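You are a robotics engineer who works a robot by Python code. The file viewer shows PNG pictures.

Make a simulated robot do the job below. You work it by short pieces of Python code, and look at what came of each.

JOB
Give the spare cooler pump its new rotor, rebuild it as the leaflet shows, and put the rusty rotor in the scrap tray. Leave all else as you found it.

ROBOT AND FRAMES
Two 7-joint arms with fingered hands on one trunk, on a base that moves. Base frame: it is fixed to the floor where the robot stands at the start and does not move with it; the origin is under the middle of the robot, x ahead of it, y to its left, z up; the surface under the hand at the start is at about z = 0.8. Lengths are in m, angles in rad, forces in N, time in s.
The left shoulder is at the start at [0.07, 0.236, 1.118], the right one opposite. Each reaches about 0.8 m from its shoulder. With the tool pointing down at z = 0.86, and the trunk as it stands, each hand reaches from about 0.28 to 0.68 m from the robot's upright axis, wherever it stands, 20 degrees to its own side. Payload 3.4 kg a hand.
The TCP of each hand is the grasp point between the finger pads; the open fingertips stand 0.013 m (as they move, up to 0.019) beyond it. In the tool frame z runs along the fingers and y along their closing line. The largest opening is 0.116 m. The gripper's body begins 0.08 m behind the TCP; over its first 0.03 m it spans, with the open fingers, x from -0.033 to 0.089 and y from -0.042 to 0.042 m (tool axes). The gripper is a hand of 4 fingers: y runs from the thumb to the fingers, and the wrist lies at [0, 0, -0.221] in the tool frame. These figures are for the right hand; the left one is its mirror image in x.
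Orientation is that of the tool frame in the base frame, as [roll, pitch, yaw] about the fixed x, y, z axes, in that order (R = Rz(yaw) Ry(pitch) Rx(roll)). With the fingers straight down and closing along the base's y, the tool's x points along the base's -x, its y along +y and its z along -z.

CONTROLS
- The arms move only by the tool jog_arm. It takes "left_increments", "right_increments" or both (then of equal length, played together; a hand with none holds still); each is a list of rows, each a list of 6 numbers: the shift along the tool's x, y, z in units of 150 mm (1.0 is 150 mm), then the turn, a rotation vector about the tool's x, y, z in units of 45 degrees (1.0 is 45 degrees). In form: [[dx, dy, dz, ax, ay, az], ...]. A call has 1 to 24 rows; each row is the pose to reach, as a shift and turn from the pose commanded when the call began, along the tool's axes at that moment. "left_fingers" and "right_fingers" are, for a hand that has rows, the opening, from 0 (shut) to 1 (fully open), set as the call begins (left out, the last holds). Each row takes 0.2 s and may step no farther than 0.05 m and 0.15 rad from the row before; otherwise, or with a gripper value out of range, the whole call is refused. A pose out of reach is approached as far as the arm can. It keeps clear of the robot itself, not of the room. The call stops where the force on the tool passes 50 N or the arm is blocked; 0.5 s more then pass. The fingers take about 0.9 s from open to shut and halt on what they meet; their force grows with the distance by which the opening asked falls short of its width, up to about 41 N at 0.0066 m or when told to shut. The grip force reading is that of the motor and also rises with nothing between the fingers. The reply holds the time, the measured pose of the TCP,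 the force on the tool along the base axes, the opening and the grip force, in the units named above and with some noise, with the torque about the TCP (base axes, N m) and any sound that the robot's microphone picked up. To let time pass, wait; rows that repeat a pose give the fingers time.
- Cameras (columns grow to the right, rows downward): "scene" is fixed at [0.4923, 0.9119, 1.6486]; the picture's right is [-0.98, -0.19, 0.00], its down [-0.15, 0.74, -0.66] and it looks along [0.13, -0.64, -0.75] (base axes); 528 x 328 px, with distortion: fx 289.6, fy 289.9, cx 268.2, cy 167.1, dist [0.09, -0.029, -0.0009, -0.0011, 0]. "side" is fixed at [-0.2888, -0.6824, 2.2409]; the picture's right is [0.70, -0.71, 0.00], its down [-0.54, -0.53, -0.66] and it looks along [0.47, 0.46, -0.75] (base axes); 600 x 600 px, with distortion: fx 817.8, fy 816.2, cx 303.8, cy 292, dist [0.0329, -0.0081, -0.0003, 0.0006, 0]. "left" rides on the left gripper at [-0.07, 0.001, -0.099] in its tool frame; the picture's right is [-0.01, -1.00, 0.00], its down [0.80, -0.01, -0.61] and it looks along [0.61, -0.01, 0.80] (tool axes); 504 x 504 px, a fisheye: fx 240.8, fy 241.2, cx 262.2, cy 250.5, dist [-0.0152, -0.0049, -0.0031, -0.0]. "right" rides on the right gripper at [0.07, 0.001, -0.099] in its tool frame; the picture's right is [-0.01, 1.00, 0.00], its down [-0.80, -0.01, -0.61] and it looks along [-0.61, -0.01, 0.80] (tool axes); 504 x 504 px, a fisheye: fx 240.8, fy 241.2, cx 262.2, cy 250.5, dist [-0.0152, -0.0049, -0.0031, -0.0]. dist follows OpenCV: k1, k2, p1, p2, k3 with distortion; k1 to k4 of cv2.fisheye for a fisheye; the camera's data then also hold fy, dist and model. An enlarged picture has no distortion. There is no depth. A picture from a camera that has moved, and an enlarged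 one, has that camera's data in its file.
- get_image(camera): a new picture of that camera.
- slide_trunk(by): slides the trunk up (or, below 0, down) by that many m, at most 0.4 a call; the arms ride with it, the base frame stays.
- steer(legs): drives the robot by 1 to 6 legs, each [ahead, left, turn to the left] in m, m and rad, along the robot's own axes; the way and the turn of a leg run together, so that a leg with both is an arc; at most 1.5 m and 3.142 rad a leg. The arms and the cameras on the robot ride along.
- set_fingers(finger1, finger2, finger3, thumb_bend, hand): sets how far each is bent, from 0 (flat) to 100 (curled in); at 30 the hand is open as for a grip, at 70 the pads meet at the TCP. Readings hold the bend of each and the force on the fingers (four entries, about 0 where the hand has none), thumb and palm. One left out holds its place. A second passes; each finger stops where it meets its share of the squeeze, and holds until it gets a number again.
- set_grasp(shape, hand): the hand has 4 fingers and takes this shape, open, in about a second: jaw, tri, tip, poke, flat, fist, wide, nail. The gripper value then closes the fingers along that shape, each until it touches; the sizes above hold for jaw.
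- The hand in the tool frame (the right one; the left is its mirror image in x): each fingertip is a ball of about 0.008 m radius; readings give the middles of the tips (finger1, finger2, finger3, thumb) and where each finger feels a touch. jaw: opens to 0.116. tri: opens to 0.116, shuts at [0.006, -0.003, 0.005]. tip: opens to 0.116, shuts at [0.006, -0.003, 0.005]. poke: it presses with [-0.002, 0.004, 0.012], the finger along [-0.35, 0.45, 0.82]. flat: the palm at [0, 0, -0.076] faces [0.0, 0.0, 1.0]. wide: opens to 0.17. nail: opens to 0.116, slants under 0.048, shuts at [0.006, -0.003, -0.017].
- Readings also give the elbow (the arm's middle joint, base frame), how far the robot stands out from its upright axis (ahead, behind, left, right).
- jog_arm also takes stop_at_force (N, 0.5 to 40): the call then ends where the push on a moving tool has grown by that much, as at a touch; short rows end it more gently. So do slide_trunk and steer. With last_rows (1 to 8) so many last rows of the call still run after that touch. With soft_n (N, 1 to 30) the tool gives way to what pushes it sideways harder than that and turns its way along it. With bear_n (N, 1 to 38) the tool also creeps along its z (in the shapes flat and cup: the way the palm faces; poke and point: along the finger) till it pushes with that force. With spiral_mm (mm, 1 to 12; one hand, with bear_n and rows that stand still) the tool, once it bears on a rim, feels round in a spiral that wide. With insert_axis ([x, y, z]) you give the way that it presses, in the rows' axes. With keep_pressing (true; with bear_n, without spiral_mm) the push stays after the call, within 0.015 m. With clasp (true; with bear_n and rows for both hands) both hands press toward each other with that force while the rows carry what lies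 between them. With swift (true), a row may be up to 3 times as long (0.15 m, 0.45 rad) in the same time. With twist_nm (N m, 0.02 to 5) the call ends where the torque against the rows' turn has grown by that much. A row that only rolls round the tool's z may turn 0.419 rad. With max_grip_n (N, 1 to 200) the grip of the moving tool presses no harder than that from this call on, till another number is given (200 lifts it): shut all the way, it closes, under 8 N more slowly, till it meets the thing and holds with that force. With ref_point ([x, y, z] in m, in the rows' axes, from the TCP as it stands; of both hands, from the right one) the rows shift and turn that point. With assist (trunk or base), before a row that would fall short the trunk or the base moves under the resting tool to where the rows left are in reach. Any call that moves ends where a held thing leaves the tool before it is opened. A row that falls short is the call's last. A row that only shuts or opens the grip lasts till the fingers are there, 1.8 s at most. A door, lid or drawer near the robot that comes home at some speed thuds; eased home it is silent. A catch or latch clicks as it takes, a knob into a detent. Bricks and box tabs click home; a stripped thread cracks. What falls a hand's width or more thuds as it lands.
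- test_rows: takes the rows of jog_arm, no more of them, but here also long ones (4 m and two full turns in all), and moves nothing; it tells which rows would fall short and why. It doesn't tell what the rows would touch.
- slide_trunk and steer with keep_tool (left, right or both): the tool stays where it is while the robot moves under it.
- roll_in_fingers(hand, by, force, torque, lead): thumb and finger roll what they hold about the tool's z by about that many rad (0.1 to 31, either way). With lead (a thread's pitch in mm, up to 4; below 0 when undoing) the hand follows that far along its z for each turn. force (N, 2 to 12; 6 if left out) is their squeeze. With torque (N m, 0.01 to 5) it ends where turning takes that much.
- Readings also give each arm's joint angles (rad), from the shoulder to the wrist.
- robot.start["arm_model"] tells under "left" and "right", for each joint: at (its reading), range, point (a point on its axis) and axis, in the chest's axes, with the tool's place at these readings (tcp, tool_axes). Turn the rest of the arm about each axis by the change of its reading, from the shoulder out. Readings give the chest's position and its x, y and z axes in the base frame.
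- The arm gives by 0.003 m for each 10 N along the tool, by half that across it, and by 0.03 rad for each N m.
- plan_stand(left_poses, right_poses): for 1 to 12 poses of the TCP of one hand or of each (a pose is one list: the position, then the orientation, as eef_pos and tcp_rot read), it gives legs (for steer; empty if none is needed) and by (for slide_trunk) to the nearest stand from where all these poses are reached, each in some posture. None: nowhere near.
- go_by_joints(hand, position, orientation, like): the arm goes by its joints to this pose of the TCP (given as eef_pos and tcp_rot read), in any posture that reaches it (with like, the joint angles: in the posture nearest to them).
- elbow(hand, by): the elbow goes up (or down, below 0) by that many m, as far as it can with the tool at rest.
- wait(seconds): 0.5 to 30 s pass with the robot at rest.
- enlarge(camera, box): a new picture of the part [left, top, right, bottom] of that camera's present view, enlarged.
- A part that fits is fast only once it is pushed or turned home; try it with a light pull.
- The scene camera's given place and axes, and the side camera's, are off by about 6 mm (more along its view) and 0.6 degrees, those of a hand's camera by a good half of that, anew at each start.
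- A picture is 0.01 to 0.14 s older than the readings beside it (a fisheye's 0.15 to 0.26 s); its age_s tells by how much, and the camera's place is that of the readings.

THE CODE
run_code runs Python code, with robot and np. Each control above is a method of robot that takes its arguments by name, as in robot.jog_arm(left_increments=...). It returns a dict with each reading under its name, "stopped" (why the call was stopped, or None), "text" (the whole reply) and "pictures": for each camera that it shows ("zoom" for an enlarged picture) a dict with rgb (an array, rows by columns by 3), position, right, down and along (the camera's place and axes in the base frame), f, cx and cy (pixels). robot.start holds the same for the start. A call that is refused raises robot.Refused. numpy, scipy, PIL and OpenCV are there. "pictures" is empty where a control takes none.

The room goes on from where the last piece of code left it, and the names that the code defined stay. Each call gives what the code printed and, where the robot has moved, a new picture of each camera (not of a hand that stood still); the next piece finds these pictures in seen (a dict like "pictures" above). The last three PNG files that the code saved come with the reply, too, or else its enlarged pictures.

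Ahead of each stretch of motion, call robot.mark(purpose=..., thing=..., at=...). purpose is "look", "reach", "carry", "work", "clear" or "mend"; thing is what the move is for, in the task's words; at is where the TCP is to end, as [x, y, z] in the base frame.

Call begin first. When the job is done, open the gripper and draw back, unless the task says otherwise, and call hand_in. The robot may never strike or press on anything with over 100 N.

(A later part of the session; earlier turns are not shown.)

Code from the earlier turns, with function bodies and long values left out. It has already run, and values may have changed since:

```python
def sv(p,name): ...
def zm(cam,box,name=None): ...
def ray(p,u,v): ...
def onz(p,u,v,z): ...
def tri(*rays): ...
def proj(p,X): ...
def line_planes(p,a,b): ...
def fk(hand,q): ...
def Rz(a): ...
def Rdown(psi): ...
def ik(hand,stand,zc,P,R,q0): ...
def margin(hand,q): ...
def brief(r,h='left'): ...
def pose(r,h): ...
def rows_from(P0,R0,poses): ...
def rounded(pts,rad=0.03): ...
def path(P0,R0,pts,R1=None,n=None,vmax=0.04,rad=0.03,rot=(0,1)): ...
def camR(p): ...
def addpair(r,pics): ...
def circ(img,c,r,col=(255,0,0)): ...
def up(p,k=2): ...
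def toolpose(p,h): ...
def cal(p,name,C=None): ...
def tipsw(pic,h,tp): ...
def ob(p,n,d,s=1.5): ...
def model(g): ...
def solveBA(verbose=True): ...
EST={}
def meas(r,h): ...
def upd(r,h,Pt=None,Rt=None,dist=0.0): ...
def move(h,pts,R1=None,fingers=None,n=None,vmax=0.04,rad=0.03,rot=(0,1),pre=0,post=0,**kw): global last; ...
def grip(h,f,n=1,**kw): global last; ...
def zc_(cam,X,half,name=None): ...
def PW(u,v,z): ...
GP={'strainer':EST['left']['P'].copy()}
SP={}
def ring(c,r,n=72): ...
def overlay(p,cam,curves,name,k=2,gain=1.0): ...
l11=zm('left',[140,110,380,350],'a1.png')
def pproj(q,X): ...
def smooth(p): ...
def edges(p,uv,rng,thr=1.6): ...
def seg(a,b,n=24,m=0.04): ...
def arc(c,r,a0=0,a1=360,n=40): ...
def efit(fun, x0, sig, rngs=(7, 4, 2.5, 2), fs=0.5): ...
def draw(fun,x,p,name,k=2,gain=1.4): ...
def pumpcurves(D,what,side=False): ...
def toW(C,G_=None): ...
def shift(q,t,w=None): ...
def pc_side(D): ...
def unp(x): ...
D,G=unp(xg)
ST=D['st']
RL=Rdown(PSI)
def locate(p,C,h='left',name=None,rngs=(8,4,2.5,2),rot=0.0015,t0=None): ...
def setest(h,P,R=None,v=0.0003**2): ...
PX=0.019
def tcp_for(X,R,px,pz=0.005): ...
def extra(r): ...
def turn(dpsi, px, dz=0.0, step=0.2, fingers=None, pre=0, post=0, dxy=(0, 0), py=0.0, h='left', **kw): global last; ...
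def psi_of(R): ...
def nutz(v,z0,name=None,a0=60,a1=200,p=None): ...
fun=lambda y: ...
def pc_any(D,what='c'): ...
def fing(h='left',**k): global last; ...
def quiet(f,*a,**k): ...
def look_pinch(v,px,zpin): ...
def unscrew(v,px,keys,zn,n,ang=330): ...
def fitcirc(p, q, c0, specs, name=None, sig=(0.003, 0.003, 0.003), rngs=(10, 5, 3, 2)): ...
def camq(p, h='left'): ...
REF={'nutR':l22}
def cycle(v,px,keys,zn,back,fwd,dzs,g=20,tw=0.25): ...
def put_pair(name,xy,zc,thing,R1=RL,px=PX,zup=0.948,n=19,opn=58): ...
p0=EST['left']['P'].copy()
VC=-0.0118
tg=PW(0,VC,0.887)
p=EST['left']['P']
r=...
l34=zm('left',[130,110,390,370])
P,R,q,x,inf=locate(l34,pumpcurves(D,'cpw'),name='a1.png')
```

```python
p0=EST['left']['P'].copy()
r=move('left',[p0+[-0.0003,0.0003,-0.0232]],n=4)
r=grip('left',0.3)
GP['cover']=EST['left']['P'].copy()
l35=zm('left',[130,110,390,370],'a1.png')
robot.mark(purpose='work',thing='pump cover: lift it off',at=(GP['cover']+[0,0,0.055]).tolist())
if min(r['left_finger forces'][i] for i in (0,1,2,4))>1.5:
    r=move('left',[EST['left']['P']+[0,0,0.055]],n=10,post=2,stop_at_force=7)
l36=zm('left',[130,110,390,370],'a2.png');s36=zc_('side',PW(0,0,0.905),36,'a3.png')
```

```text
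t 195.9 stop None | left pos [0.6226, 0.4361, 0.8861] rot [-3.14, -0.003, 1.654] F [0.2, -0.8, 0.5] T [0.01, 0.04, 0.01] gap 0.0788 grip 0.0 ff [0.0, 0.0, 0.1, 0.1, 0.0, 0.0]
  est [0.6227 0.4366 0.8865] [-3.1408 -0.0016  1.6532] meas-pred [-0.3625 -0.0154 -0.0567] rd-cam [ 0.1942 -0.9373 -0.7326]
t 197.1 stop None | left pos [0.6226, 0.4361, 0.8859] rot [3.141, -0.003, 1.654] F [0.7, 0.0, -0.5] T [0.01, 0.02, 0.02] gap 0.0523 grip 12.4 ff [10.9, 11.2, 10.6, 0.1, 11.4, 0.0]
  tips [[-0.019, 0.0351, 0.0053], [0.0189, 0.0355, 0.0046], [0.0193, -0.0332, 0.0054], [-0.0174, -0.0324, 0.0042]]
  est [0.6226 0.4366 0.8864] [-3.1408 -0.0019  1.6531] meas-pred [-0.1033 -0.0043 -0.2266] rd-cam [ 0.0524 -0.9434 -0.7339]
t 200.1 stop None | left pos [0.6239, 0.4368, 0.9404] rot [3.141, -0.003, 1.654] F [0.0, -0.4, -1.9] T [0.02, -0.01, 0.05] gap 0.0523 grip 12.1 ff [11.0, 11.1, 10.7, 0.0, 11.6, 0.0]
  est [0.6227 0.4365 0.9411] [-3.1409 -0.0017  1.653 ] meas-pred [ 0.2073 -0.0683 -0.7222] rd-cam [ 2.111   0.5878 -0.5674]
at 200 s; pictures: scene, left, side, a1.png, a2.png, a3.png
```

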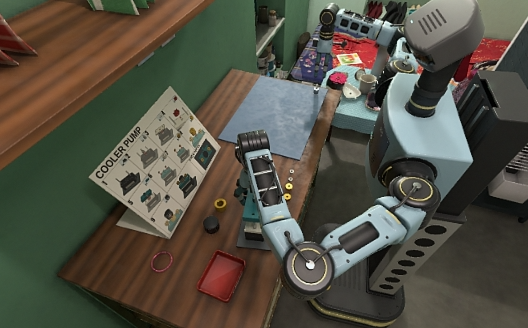

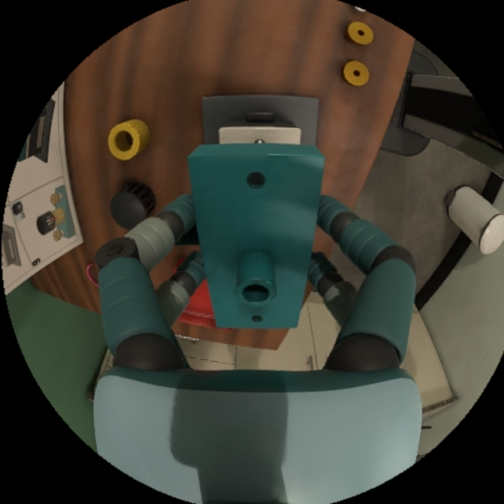

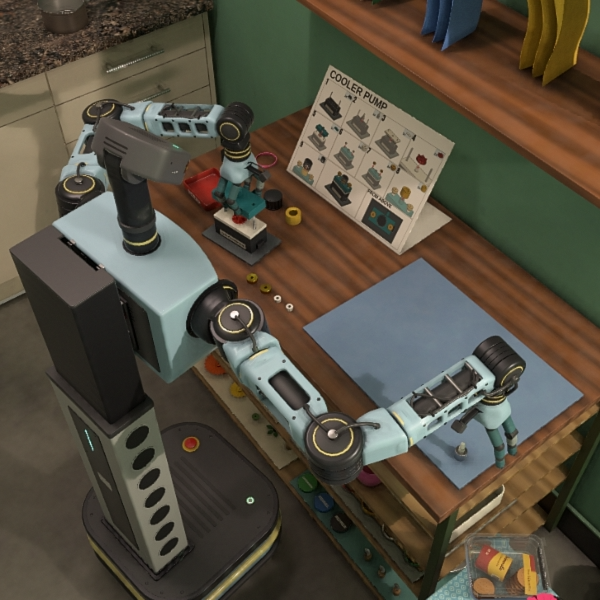

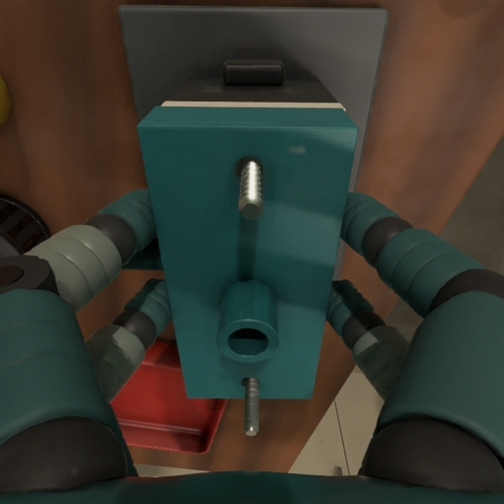

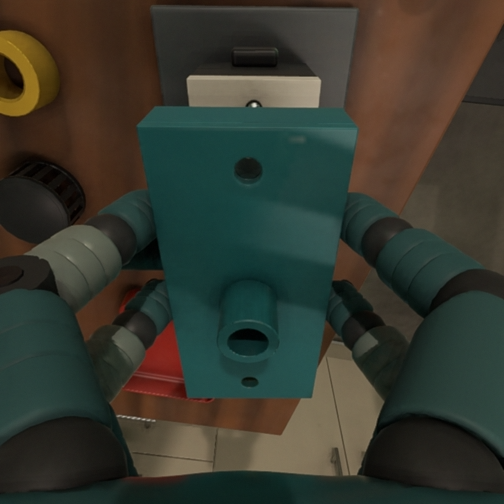

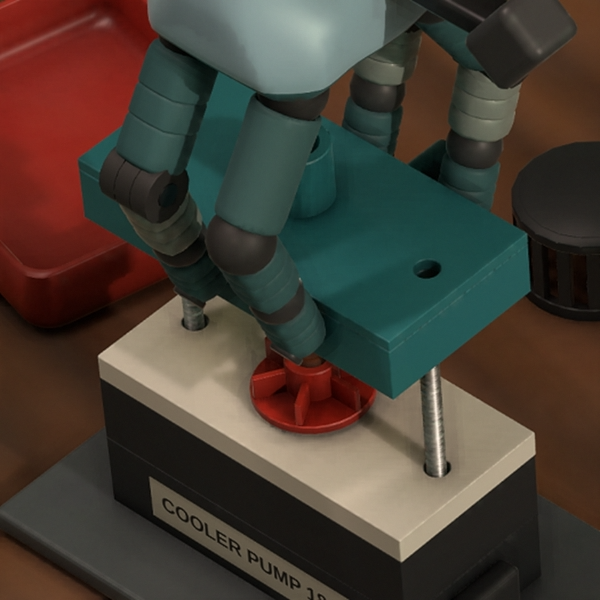

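```python
tg=np.array([0.731,0.272,0.8166])
robot.mark(purpose='carry',thing='pump cover',at=tg.tolist())
p=EST['left']['P']
r=move('left',[(p[0]+0.025,p[1]-0.03,0.948),(tg[0],tg[1],0.935),tg+[0,0,0.006]],RL,n=14,rad=0.045)
r=move('left',[tg+[0,0,-0.004]],n=6,stop_at_force=3)
SP['cover']=EST['left']['P'].copy()
l37=zm('left',[130,110,390,370],'a1.png');s37=zc_('side',PW(0,0,0.88),16,'a2.png');c37=zc_('scene',PW(0,0,0.88),14,'a3.png')
```

```text
t 203.4 stop None | left pos [0.7319, 0.271, 0.8233] rot [3.139, -0.001, 1.654] F [0.4, 0.2, -0.7] T [0.0, -0.03, -0.03] gap 0.0519 grip 11.9 ff [11.0, 10.9, 10.3, 0.0, 11.4, 0.0]
  est [0.7317 0.2712 0.8236] [ 3.1409 -0.0002  1.6538] meas-pred [ 0.8246 -1.0287  1.2423] rd-cam [ 0.1508  0.0575 -1.0845]
t 205.0 stop stopped in row 6 (left hand): the force on the tool changed by as much as was asked; the commanded pose now lies on the row's line, as far along as the tool got | left pos [0.7304, 0.2721, 0.8174] rot [3.139, -0.001, 1.656] F [0.2, 0.4, 0.0] T [0.05, 0.04, -0.03] gap 0.0519 grip 12.1 ff [11.3, 11.9, 11.3, 0.1, 11.6, 0.0]
  >> ["stopped in row 6 (left hand): the force on the tool changed by as much as was asked; the commanded pose now lies on the row's line, as far along as the tool got"]
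  est [0.7304 0.2724 0.8178] [ 3.1406 -0.0001  1.6541] meas-pred [-0.6173  0.3662  5.1529] rd-cam [ 0.0346 -0.5324 -0.7057]
at 205 s; pictures: scene, left, side, a1.png, a2.png, a3.png
```

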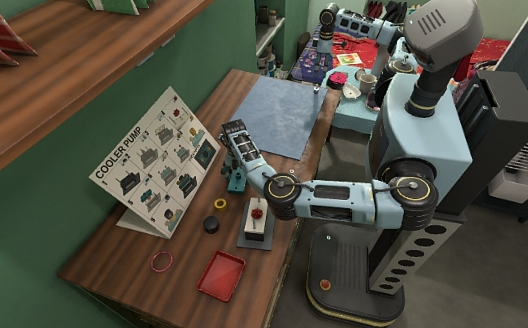

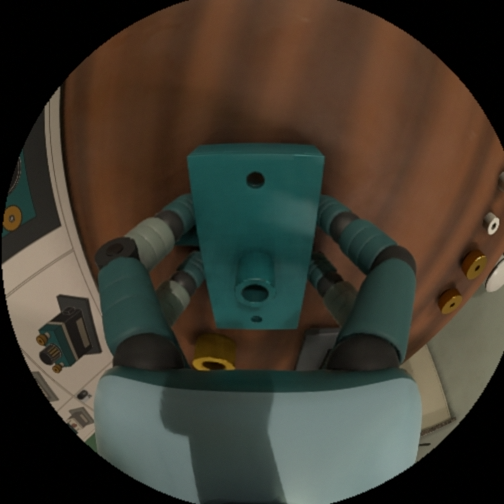

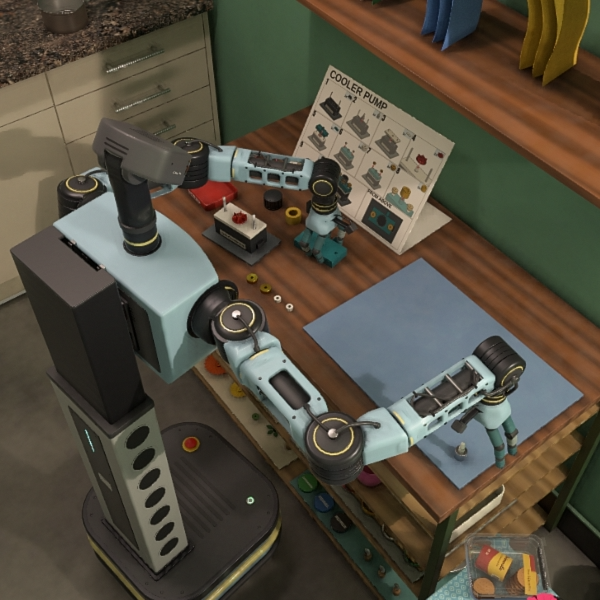

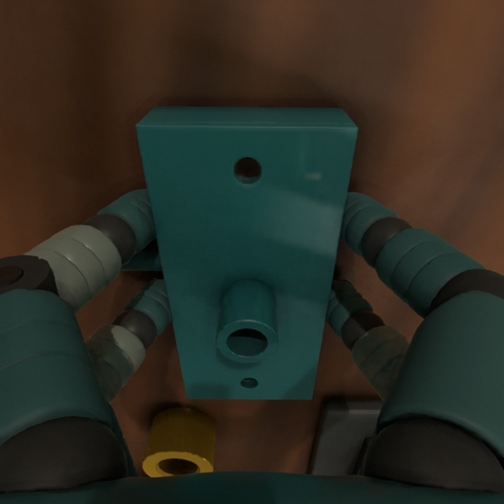

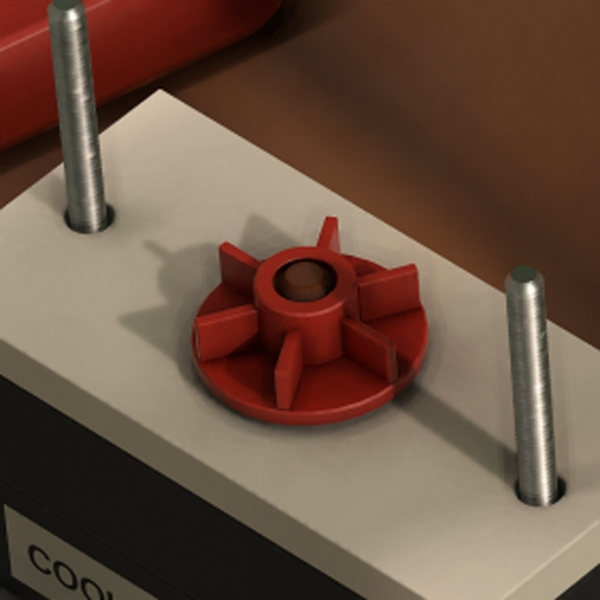

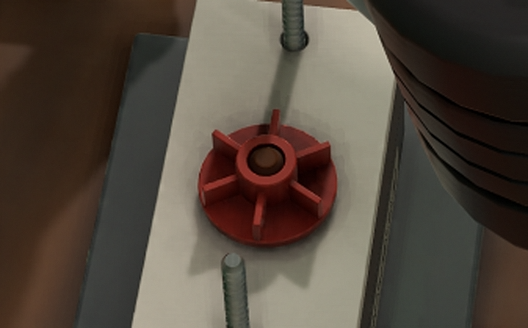

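```python
qs=cal(s37,'side');qc=cal(c37,'scene')
def pl(X): return Rz(-G['yaw'])@(X-PW(0,0,0))
def on_axis(q,uv,u=0,v=0):
    o,d=ray(q,*uv);X,e=tri((o,d),(PW(u,v,0),np.array([0,0,1.])));return round(X[2],4),round(e[0]*2,4)
print('hub top',on_axis(qs,(305,279)),on_axis(qc,(266,157)))
print('stud top R',on_axis(qs,(524,274),0,-ST),'L',on_axis(qc,(233,260),0,ST))
print('hole R',on_axis(qs,(540,491),0,-ST),on_axis(qc,(294,42),0,-ST))
for nm,uv in [('v1',(395,347)),('v2',(415,266)),('v3',(332,218)),('v4',(223,243)),('v5',(195,320)),('v6',(281,368))]:
    for z in (0.882,0.884):
        X=pl(onz(qs,*uv,z));print(nm,z,X[:2],round(np.hypot(*X[:2]),4),round(np.degrees(np.arctan2(X[1],X[0]))),end=' | ')
    print()
overlay(s37,'side',[ring(PW(0,0,0.8715),0.0185),ring(PW(0,0,0.874),0.0185),ring(PW(0,0,0.8865),0.008),ring(PW(0,0,0.8865),0.005),ring(PW(0,0,0.883),0.018)]+toW([seg((-D['cw'],-D['cl'],D['z1']),(-D['cw'],D['cl'],D['z1'])),seg((D['cw'],-D['cl'],D['z1']),(D['cw'],D['cl'],D['z1']))]),'a1.png')
```

```text
hub top (np.float64(0.8846), 0.0) (np.float64(0.885), 0.0006)
stud top R (np.float64(0.9143), 0.0001) L (np.float64(0.9138), 0.0003)
hole R (np.float64(0.8686), 0.0002) (np.float64(0.8679), 0.0008)
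v1 0.882 [-0.0004 -0.0191] 0.0191 -91 | v1 0.884 [-0.0018 -0.0206] 0.0207 -95 | 
v2 0.882 [ 0.015  -0.0091] 0.0176 -31 | v2 0.884 [ 0.0135 -0.0107] 0.0172 -38 | 
v3 0.882 [0.0148 0.0082] 0.0169 29 | v3 0.884 [0.0133 0.0066] 0.0148 27 | 
v4 0.882 [-0.0002  0.0174] 0.0174 91 | v4 0.884 [-0.0017  0.0158] 0.0159 96 | 
v5 0.882 [-0.0156  0.0088] 0.018 151 | v5 0.884 [-0.0171  0.0073] 0.0186 157 | 
v6 0.882 [-0.015  -0.0087] 0.0174 -150 | v6 0.884 [-0.0164 -0.0103] 0.0194 -148 |
at 205 s; pictures: a1.png
```

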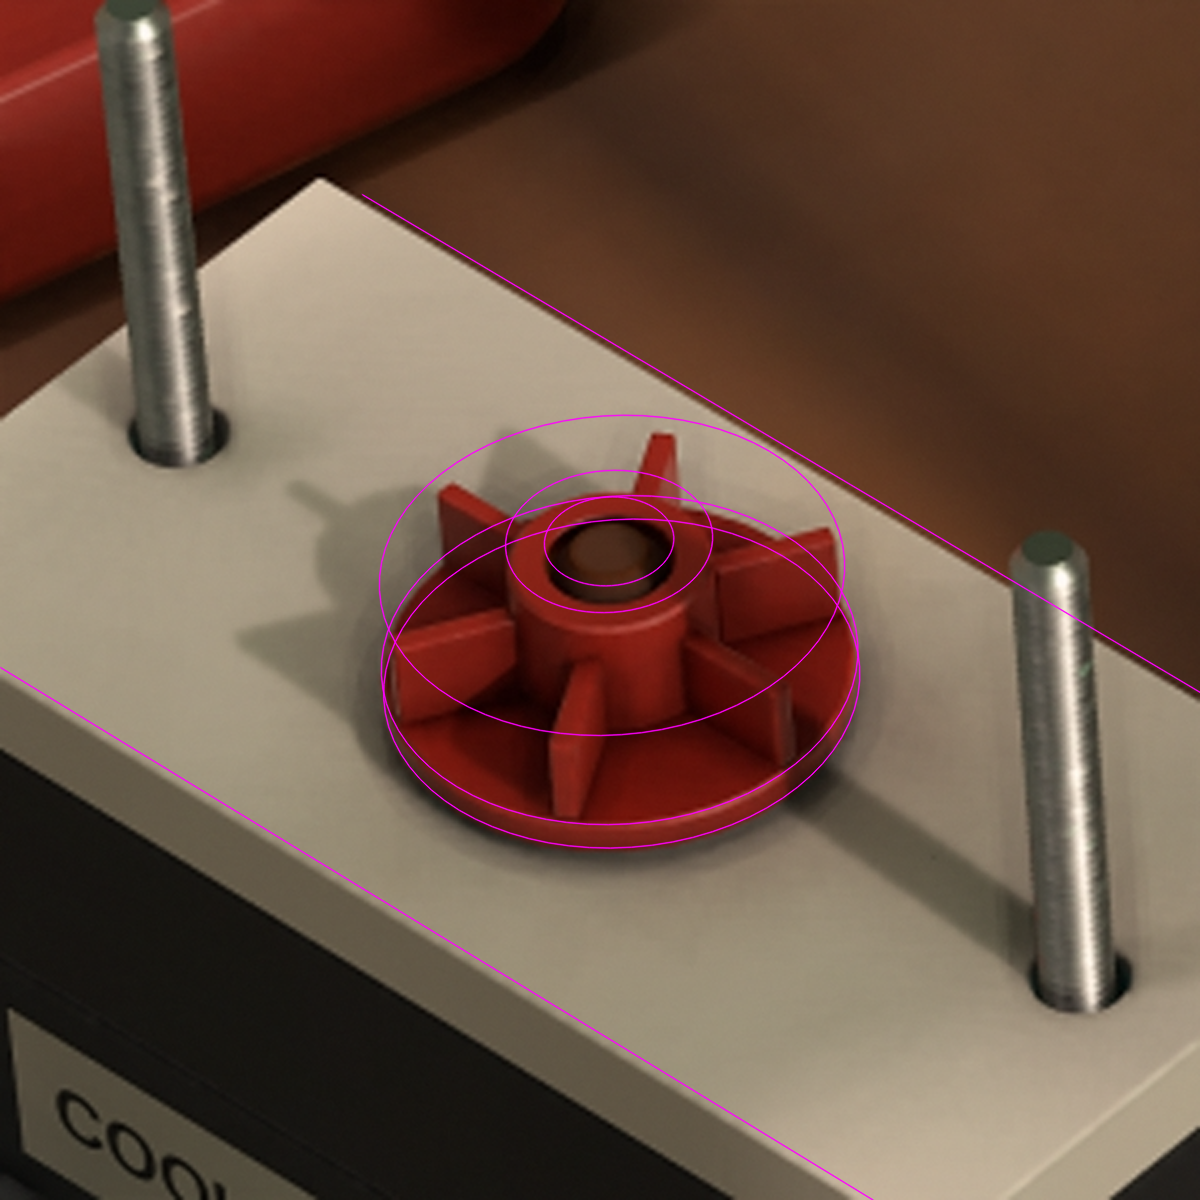

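```python
D['z1']=0.8695
def plcurves(D,studs=True,plate=True):
    cw,cl,z1,pw,pl_,zp=[D[k] for k in('cw','cl','z1','pw','pl','zp')];z=z1 if plate else D['z0']
    C=[seg((-cw,-cl,z),(cw,-cl,z)),seg((-cw,cl,z),(cw,cl,z)),seg((-cw,-cl,z),(-cw,cl,z),40),seg((cw,-cl,z),(cw,cl,z),40)]
    C+=[seg((-pw,-pl_,zp),(pw,-pl_,zp)),seg((-pw,-pl_,zp),(-pw,0,zp)),seg((pw,-pl_,zp),(pw,-0.0,zp))]
    if studs:
        for v in(-ST,ST):
            for u in(-0.0028,0.0028):C.append(seg((u,v,0.874),(u,v,0.911),14))
    return C
tg=tcp_for(PW(0,0,0.8825),RL,PX)
robot.mark(purpose='reach',thing='impeller',at=tg.tolist())
p=EST['left']['P']
r=move('left',[(p[0],p[1],0.87)],fingers=0.62,pre=1,n=3)
r=move('left',[(p[0]-0.01,p[1]+0.01,0.94),(tg[0]+0.005,tg[1]-0.005,0.955),tg+[0,0,0.02]],RL,n=11,post=2,rad=0.035,fingers=0.40,max_grip_n=24)
l38=zm('left',[130,130,390,390])
P,R,q,x,inf=locate(l38,plcurves(D),name='a1.png');print(P-tg,x*1000,inf)
```

```text
t 207.1 stop None | left pos [0.7317, 0.2715, 0.869] rot [3.14, 0.001, 1.655] F [-0.1, -0.2, -0.1] T [0.01, -0.03, 0.0] gap 0.0721 grip 0.0 ff [0.0, 0.0, 0.0, 0.0, 0.0, 0.0]
  est [0.731  0.2724 0.8695] [3.1404 0.0004 1.6544] meas-pred [ 1.0825  0.0043 -0.7964] rd-cam [ 0.4696 -1.7409 -0.4072]
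t 209.7 stop None | left pos [0.6239, 0.4286, 0.9062] rot [3.139, 0.0, 1.653] F [-0.5, -0.4, -0.3] T [0.01, 0.03, 0.02] gap 0.0464 grip 0.0 ff [0.0, 0.1, 0.0, 0.0, 0.0, 0.0]
  est [0.6233 0.4293 0.9069] [3.1407 0.0002 1.6535] meas-pred [ 0.1464 -0.0192 -0.7719] rd-cam [ 1.1406 -1.4132 -1.0561]
[0.0012 0.0021 0.0209] [ 1.6893  1.5206  1.1674 -0.843  -0.3143  0.8477] {'n': 222, 'inl': 0.8738738738738738, 'med': 0.2002561662354741}
at 210 s; pictures: scene, left, side, a1.png
```

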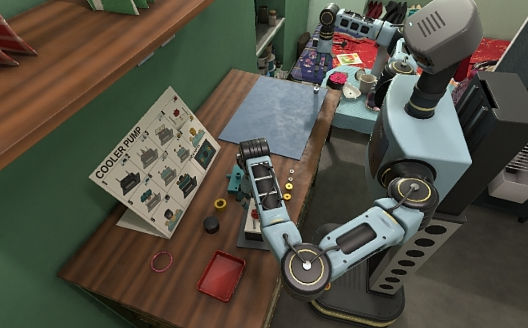

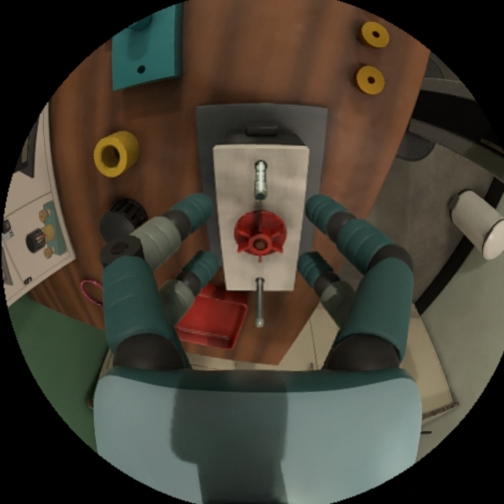

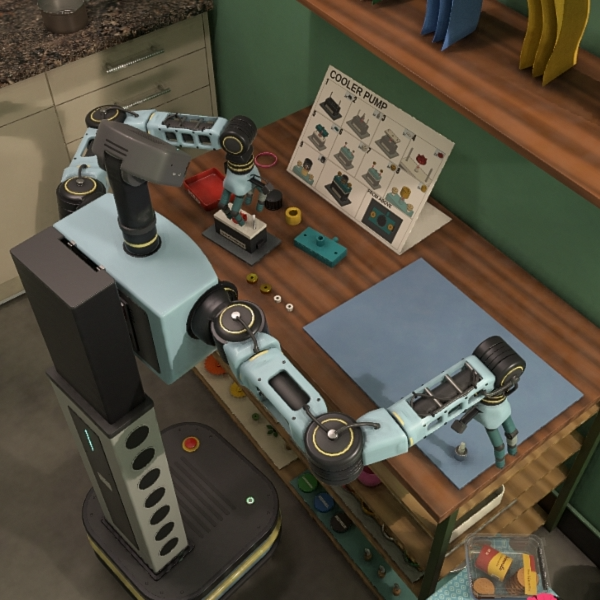

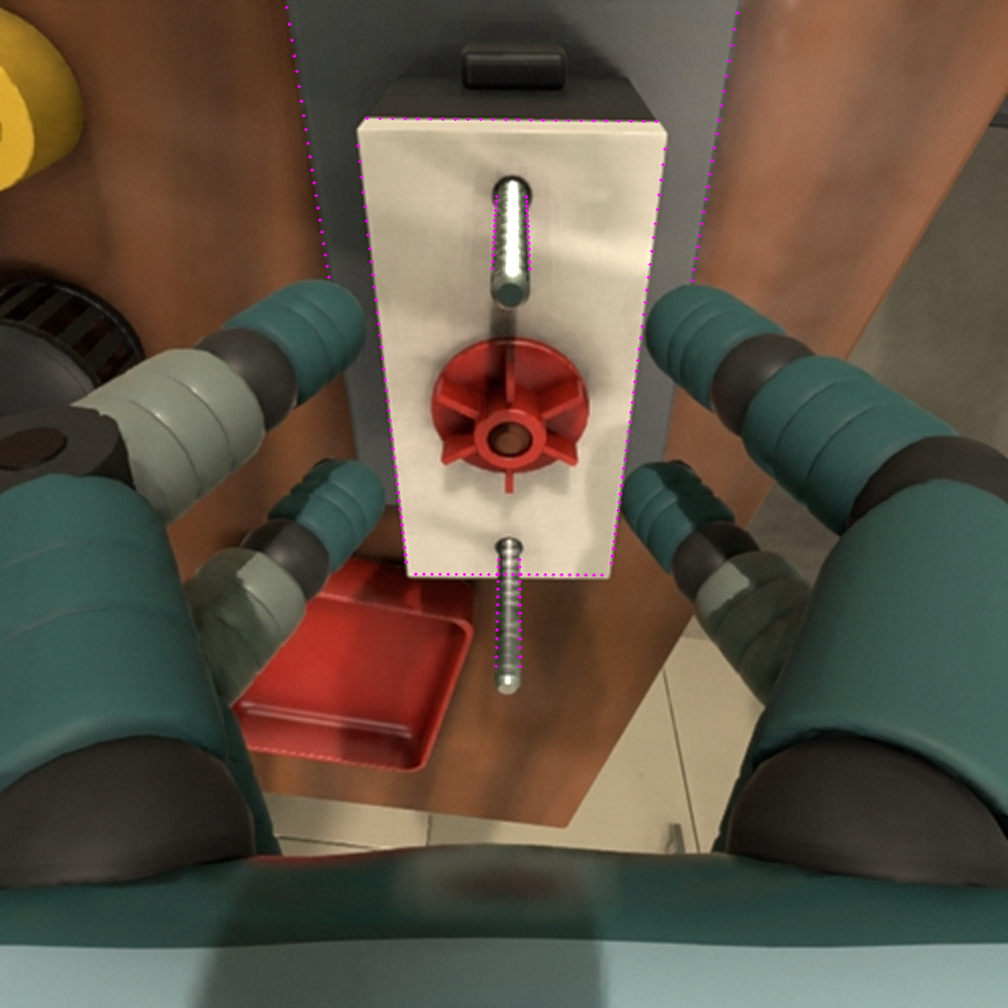

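```python
def plcurves(D,studs=True,plate=True):
    cw,cl,z1,pw,pl_,zp=[D[k] for k in('cw','cl','z1','pw','pl','zp')];z=z1 if plate else D['z0']
    C=[seg((-cw,-cl,D['z0']),(cw,-cl,D['z0'])),seg((-cw,cl,z),(cw,cl,z)),seg((-cw,-cl,z),(-cw,cl,z),40),seg((cw,-cl,z),(cw,cl,z),40)]
    C+=[seg((-pw,-pl_,zp),(pw,-pl_,zp)),seg((-pw,-pl_,zp),(-pw,0,zp)),seg((pw,-pl_,zp),(pw,-0.0,zp))]
    if studs:
        for v in(-ST,ST):
            for u in(-0.0029,0.0029):C.append(seg((u,v,0.874),(u,v,0.911),14))
    return C
P,R,q,x,inf=locate(l38,plcurves(D));print(P-tg,x*1000,inf)
y,i2=fitcirc(l38,q,PW(0,0,0.8847),[(0,0.0078,-90,90),(0,0.005,0,360)],sig=(0.003,0.003,0.0002));print('hub',pl(y),i2)
setest('left',P,R)
tg2=tcp_for(np.r_[y[:2],0.8825],RL,PX)
r=move('left',[tg2],n=4,post=2)
l39=zm('left',[190,190,330,330],'a1.png')
P,R,q,x,inf=locate(zm('left',[130,130,390,390]),plcurves(D));print(P-tg2,x*1000,inf)
```

```text
[0.0014 0.0003 0.0211] [ 1.834  -0.3337  1.3635 -0.3926 -0.2631  0.8335] {'n': 223, 'inl': 0.9865470852017937, 'med': 0.1500888537413495}
hub [-0.     -0.      0.8847] {'n': 108, 'inl': 1.0, 'med': 0.16879795044123386}
t 211.1 stop None | left pos [0.6223, 0.4284, 0.8851] rot [3.14, 0.001, 1.655] F [0.3, 0.8, 0.0] T [-0.03, 0.01, 0.05] gap 0.0464 grip 0.0 ff [0.0, 0.0, 0.0, 0.0, 0.0, 0.0]
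  est [0.6227 0.429  0.8869] [3.1404 0.0011 1.6536] meas-pred [-1.3317 -0.8834 -1.8131] rd-cam [ 0.9894 -0.011  -1.1738]
[-0.0005  0.     -0.0015] [ 1.5991  0.9885 -0.2187 -0.5972  1.3674  1.3294] {'n': 213, 'inl': 0.9577464788732394, 'med': 0.1814078278356112}
at 211 s; pictures: scene, left, side, a1.png
```

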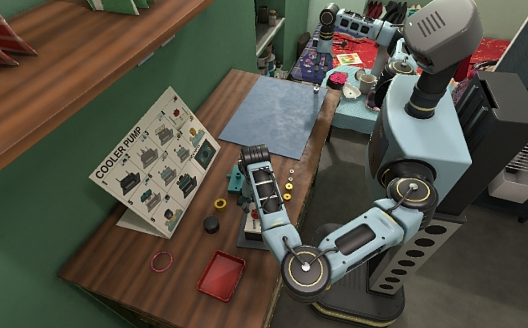

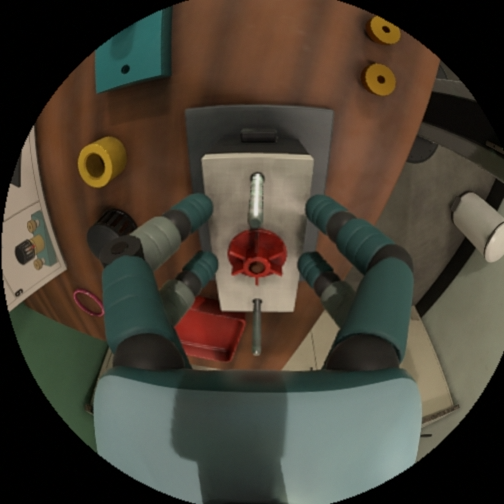

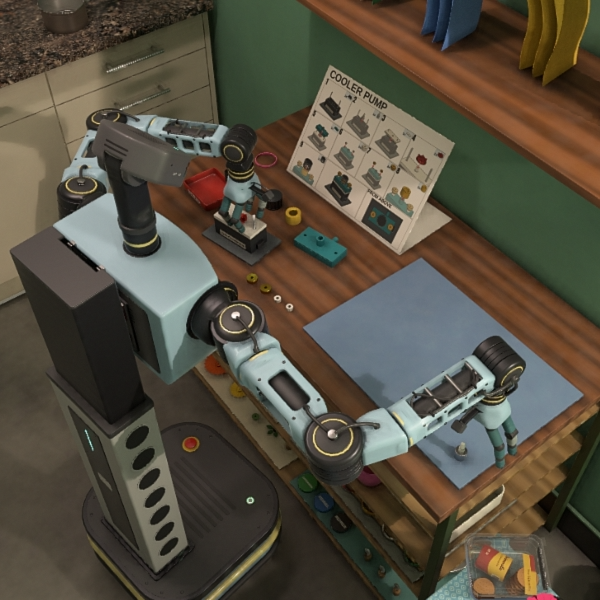

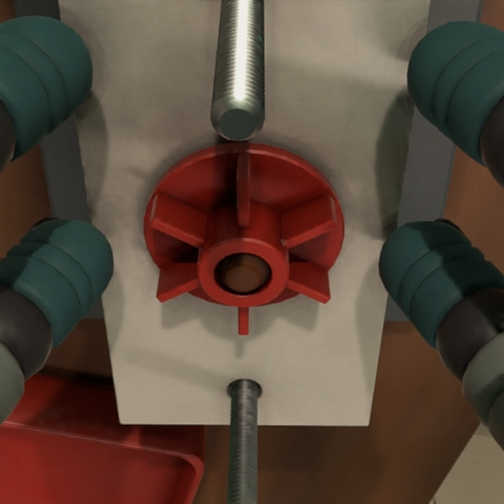

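```python
setest('left',P,R)
r=move('left',[P+[0.0004,0,0.0012]],n=1)
robot.mark(purpose='work',thing='impeller: pull it off the shaft',at=(P+[0,0,0.05]).tolist())
r=fing(finger2=72,finger3=72)
l40=zm('left',[190,190,330,330],'a1.png')
GP['imp']=EST['left']['P'].copy()
if min(r['left_finger forces'][1:3])>1.5:
    r=move('left',[EST['left']['P']+[0,0,0.008]],n=4,post=1,stop_at_force=8)
    print(r['left_fingertips'],r.get('left_touch'))
l41=zm('left',[190,190,330,330],'a2.png');s41=zc_('side',PW(0,0,0.88),26,'a3.png')
```

```text
t 211.5 stop None | left pos [0.622, 0.4283, 0.885] rot [3.14, 0.0, 1.655] F [0.2, -0.5, 1.0] T [-0.02, 0.04, 0.0] gap 0.0464 grip 0.0 ff [0.0, 0.0, 0.0, 0.0, 0.1, 0.0]
  est [0.6227 0.4291 0.8868] [3.1406 0.0019 1.6538] meas-pred [-1.5295 -1.0185 -1.6247] rd-cam [ 0.9142 -0.0269 -1.1866]
  fing t 212.6 bend [54.0, 65.0, 65.0, 54.0] ff [0.1, 5.8, 5.4, 0.1, 0.0, 0.1] F [0.1, -0.3, 1.4] tips [[-0.0195, 0.0308, 0.0051], [0.0189, 0.015, 0.0063], [0.0187, -0.014, 0.0052], [-0.0175, -0.0314, 0.005]] touch [None, [0.0189, 0.0123, 0.0069], [0.0194, -0.0113, 0.0073], None] None
t 214.0 stop None | left pos [0.6231, 0.4286, 0.8945] rot [3.14, 0.001, 1.655] F [0.4, 0.1, 0.3] T [0.0, -0.02, 0.0] gap 0.047 grip 5.5 ff [0.1, 5.3, 5.3, 0.0, 0.1, 0.0]
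  est [0.6226 0.429  0.895 ] [3.1405 0.0017 1.654 ] meas-pred [-0.1307 -0.0323  0.6746] rd-cam [ 1.1376 -0.8526 -1.9132]
[[-0.0195, 0.0308, 0.0051], [0.0189, 0.015, 0.0063], [0.0187, -0.014, 0.0052], [-0.0175, -0.0314, 0.005]] [None, [0.0189, 0.0116, 0.007], [0.0185, -0.0096, 0.0067], None]
at 214 s; pictures: scene, left, side, a1.png, a2.png, a3.png
```

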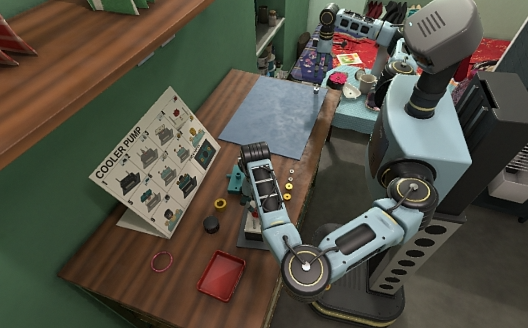

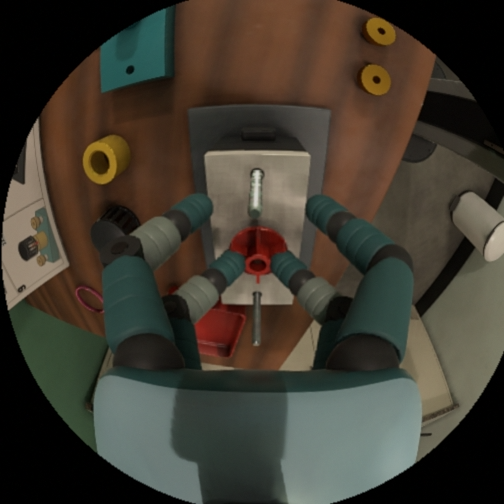

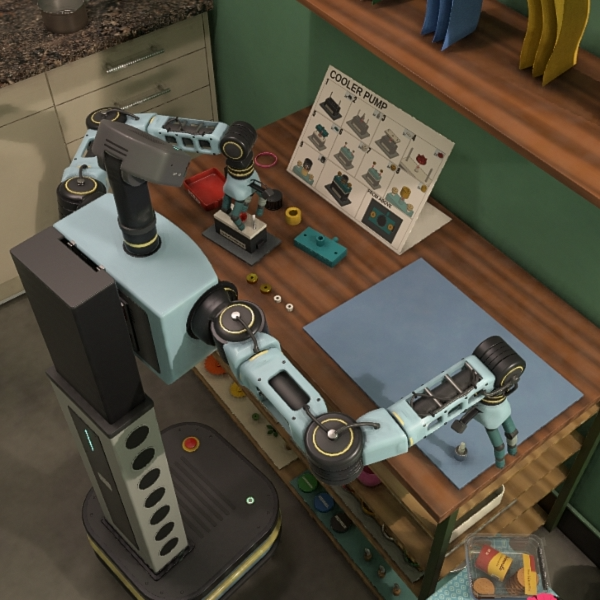

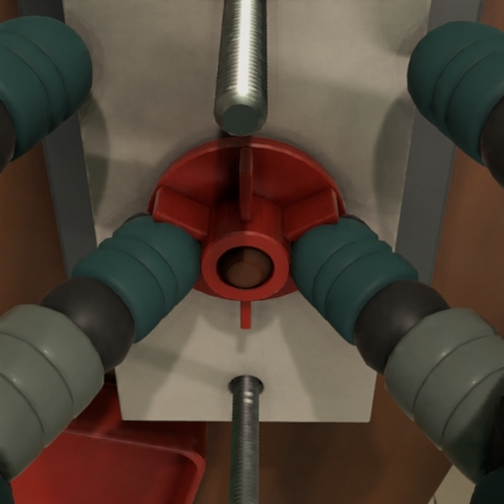

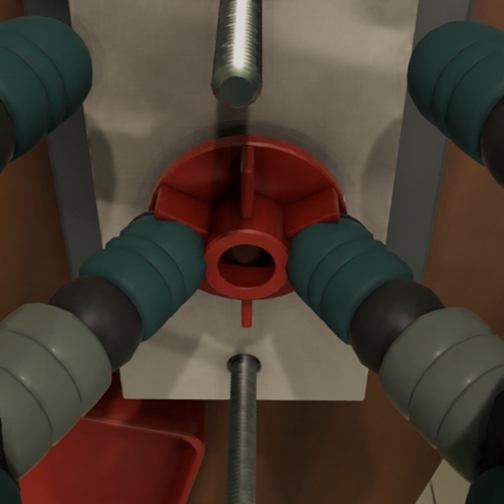

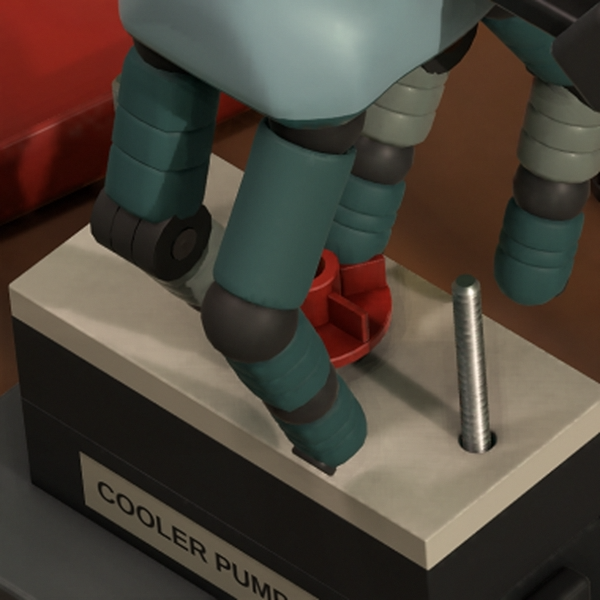

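```python
REF['imp_on']=l40
tg=tcp_for((0.635,0.33,0),RL,PX);tg[2]=0.8165
robot.mark(purpose='carry',thing='impeller',at=tg.tolist())
p=EST['left']['P']
r=move('left',[(p[0],p[1],0.955),(tg[0],tg[1],0.95),tg+[0,0,0.005]],RL,n=15,rad=0.022)
r=move('left',[tg+[0,0,-0.004]],n=6,stop_at_force=2.0)
l42=zm('left',[190,190,330,330],'a1.png')
if r['stopped']:
    robot.mark(purpose='clear',thing='impeller',at=EST['left']['P'].tolist())
    r=fing(finger2=56,finger3=56); upd(r,'left')
    SP['imp']=EST['left']['P']+EST['left']['R']@np.array([0.019,0,0]); REF['imp']=zm('left',[190,190,330,330],'a2.png')
c42=zc_('scene',PW(0,0,0.87),20,'a3.png')
```

```text
t 217.4 stop None | left pos [0.6361, 0.311, 0.8211] rot [-3.141, -0.002, 1.654] F [0.3, -0.2, 0.6] T [-0.01, 0.0, -0.02] gap 0.047 grip 5.4 ff [0.0, 6.0, 5.9, 0.0, 0.1, 0.0]
  est [0.6363 0.3113 0.8214] [-3.1409 -0.001   1.6545] meas-pred [-0.398   0.3875 -0.0965] rd-cam [-0.1706 -0.9073 -0.607 ]
t 218.9 stop stopped in row 5 (left hand): the force on the tool changed by as much as was asked; the commanded pose now lies on the row's line, as far along as the tool got | left pos [0.6356, 0.311, 0.8187] rot [-3.141, -0.002, 1.654] F [-0.2, -0.4, -0.5] T [0.01, -0.06, 0.01] gap 0.047 grip 5.7 ff [0.0, 6.4, 6.0, 0.0, 0.0, 0.0]
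  >> ["stopped in row 5 (left hand): the force on the tool changed by as much as was asked; the commanded pose now lies on the row's line, as far along as the tool got"]
  est [0.6358 0.3113 0.8182] [-3.1407 -0.0013  1.6542] meas-pred [-0.824   0.1862  5.7079] rd-cam [-0.3186 -0.5046  0.9842]
  fing t 219.8 bend [54.0, 56.0, 57.0, 54.0] ff [0.0, 0.0, 0.1, 0.0, 0.0, 0.1] F [0.2, -0.5, 0.1] tips [[-0.0195, 0.0308, 0.0051], [0.0194, 0.0287, 0.0049], [0.0193, -0.0282, 0.0049], [-0.0175, -0.0314, 0.005]] touch None None
  est [0.6361 0.3116 0.8181] [-3.1406 -0.0013  1.6542] meas-pred [ 0.6614  0.6064 -0.178 ] rd-cam [ 1.3586  0.2825 -0.4597]
at 220 s; pictures: scene, left, side, a1.png, a2.png, a3.png
```

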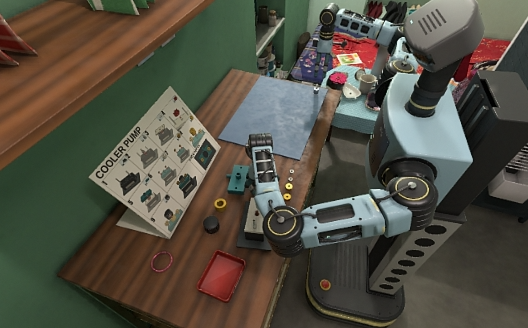

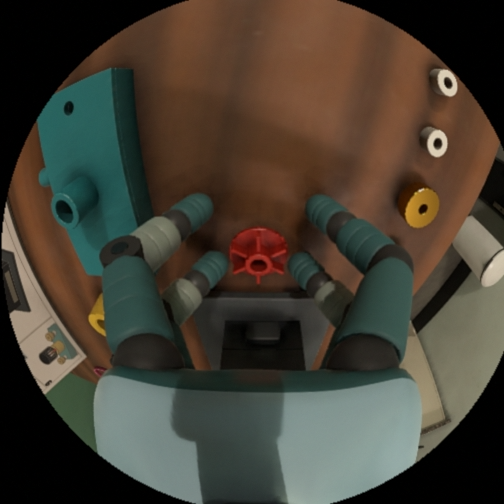

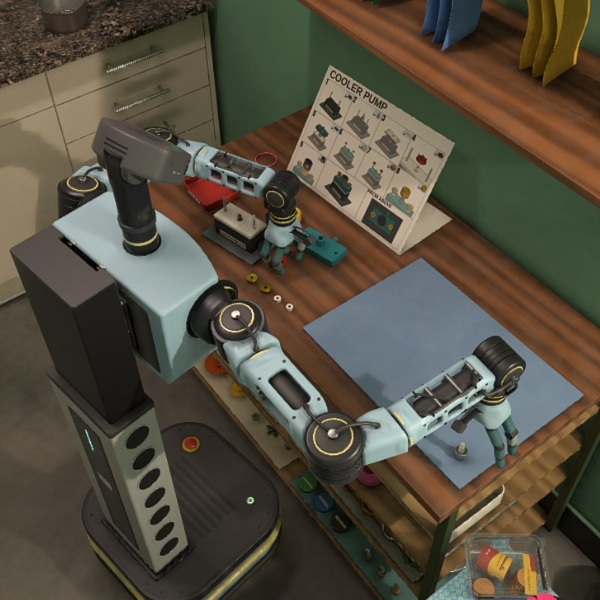

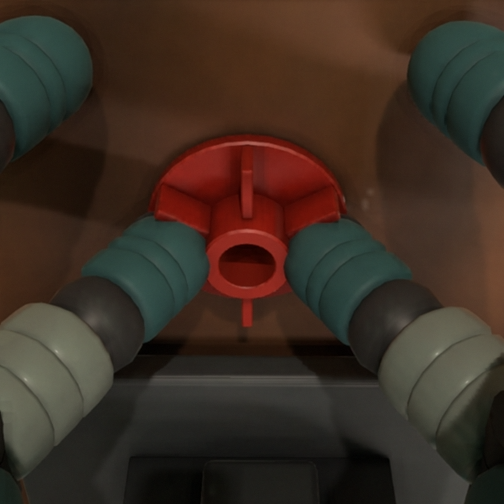

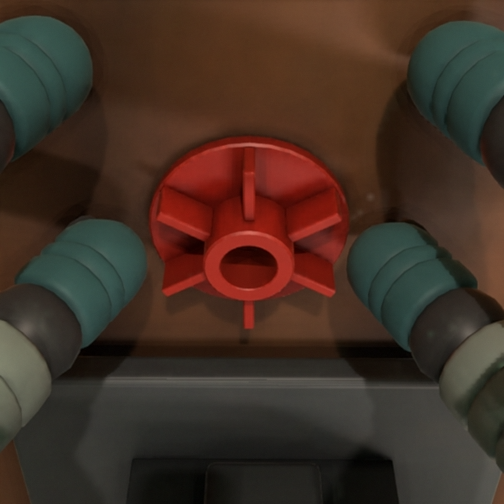

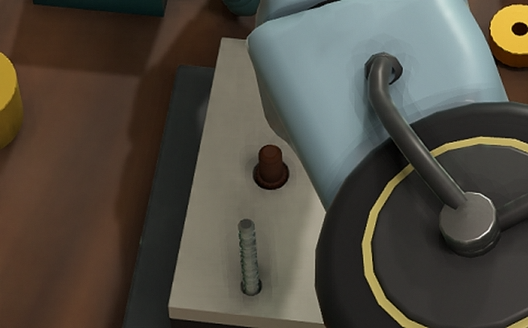

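```python
tg=PW(0,0,0.8730)
robot.mark(purpose='reach',thing='plate',at=tg.tolist())
p=EST['left']['P']
r=move('left',[(p[0],p[1],0.945),(tg[0],tg[1],0.95),tg+[0,0,0.02]],RL,n=13,post=3,rad=0.03,fingers=0.64,max_grip_n=10)
l43=zm('left',[130,110,390,370])
P,R,q,x,inf=locate(l43,plcurves(D),name='a1.png');print(P-tg,x*1000,inf)
s43=zc_('side',PW(0,0,0.88),26,'a2.png')
```

```text
t 223.1 stop None | left pos [0.6224, 0.4482, 0.8922] rot [-3.141, -0.002, 1.654] F [0.4, 0.1, 0.3] T [0.01, 0.0, -0.03] gap 0.0737 grip 0.1 ff [0.0, 0.0, 0.0, 0.1, 0.0, 0.1]
  est [0.6211 0.4481 0.8928] [-3.1405 -0.001   1.6544] meas-pred [-0.7672 -0.1685 -0.3513] rd-cam [ 3.1344  0.2176 -0.8974]
[-0.0003 -0.0004  0.0188] [ 2.0711 -0.0662 -1.236  -0.5864 -0.1869  0.2206] {'n': 223, 'inl': 0.9955156950672646, 'med': 0.18877747410014217}
at 223 s; pictures: scene, left, side, a1.png, a2.png
```

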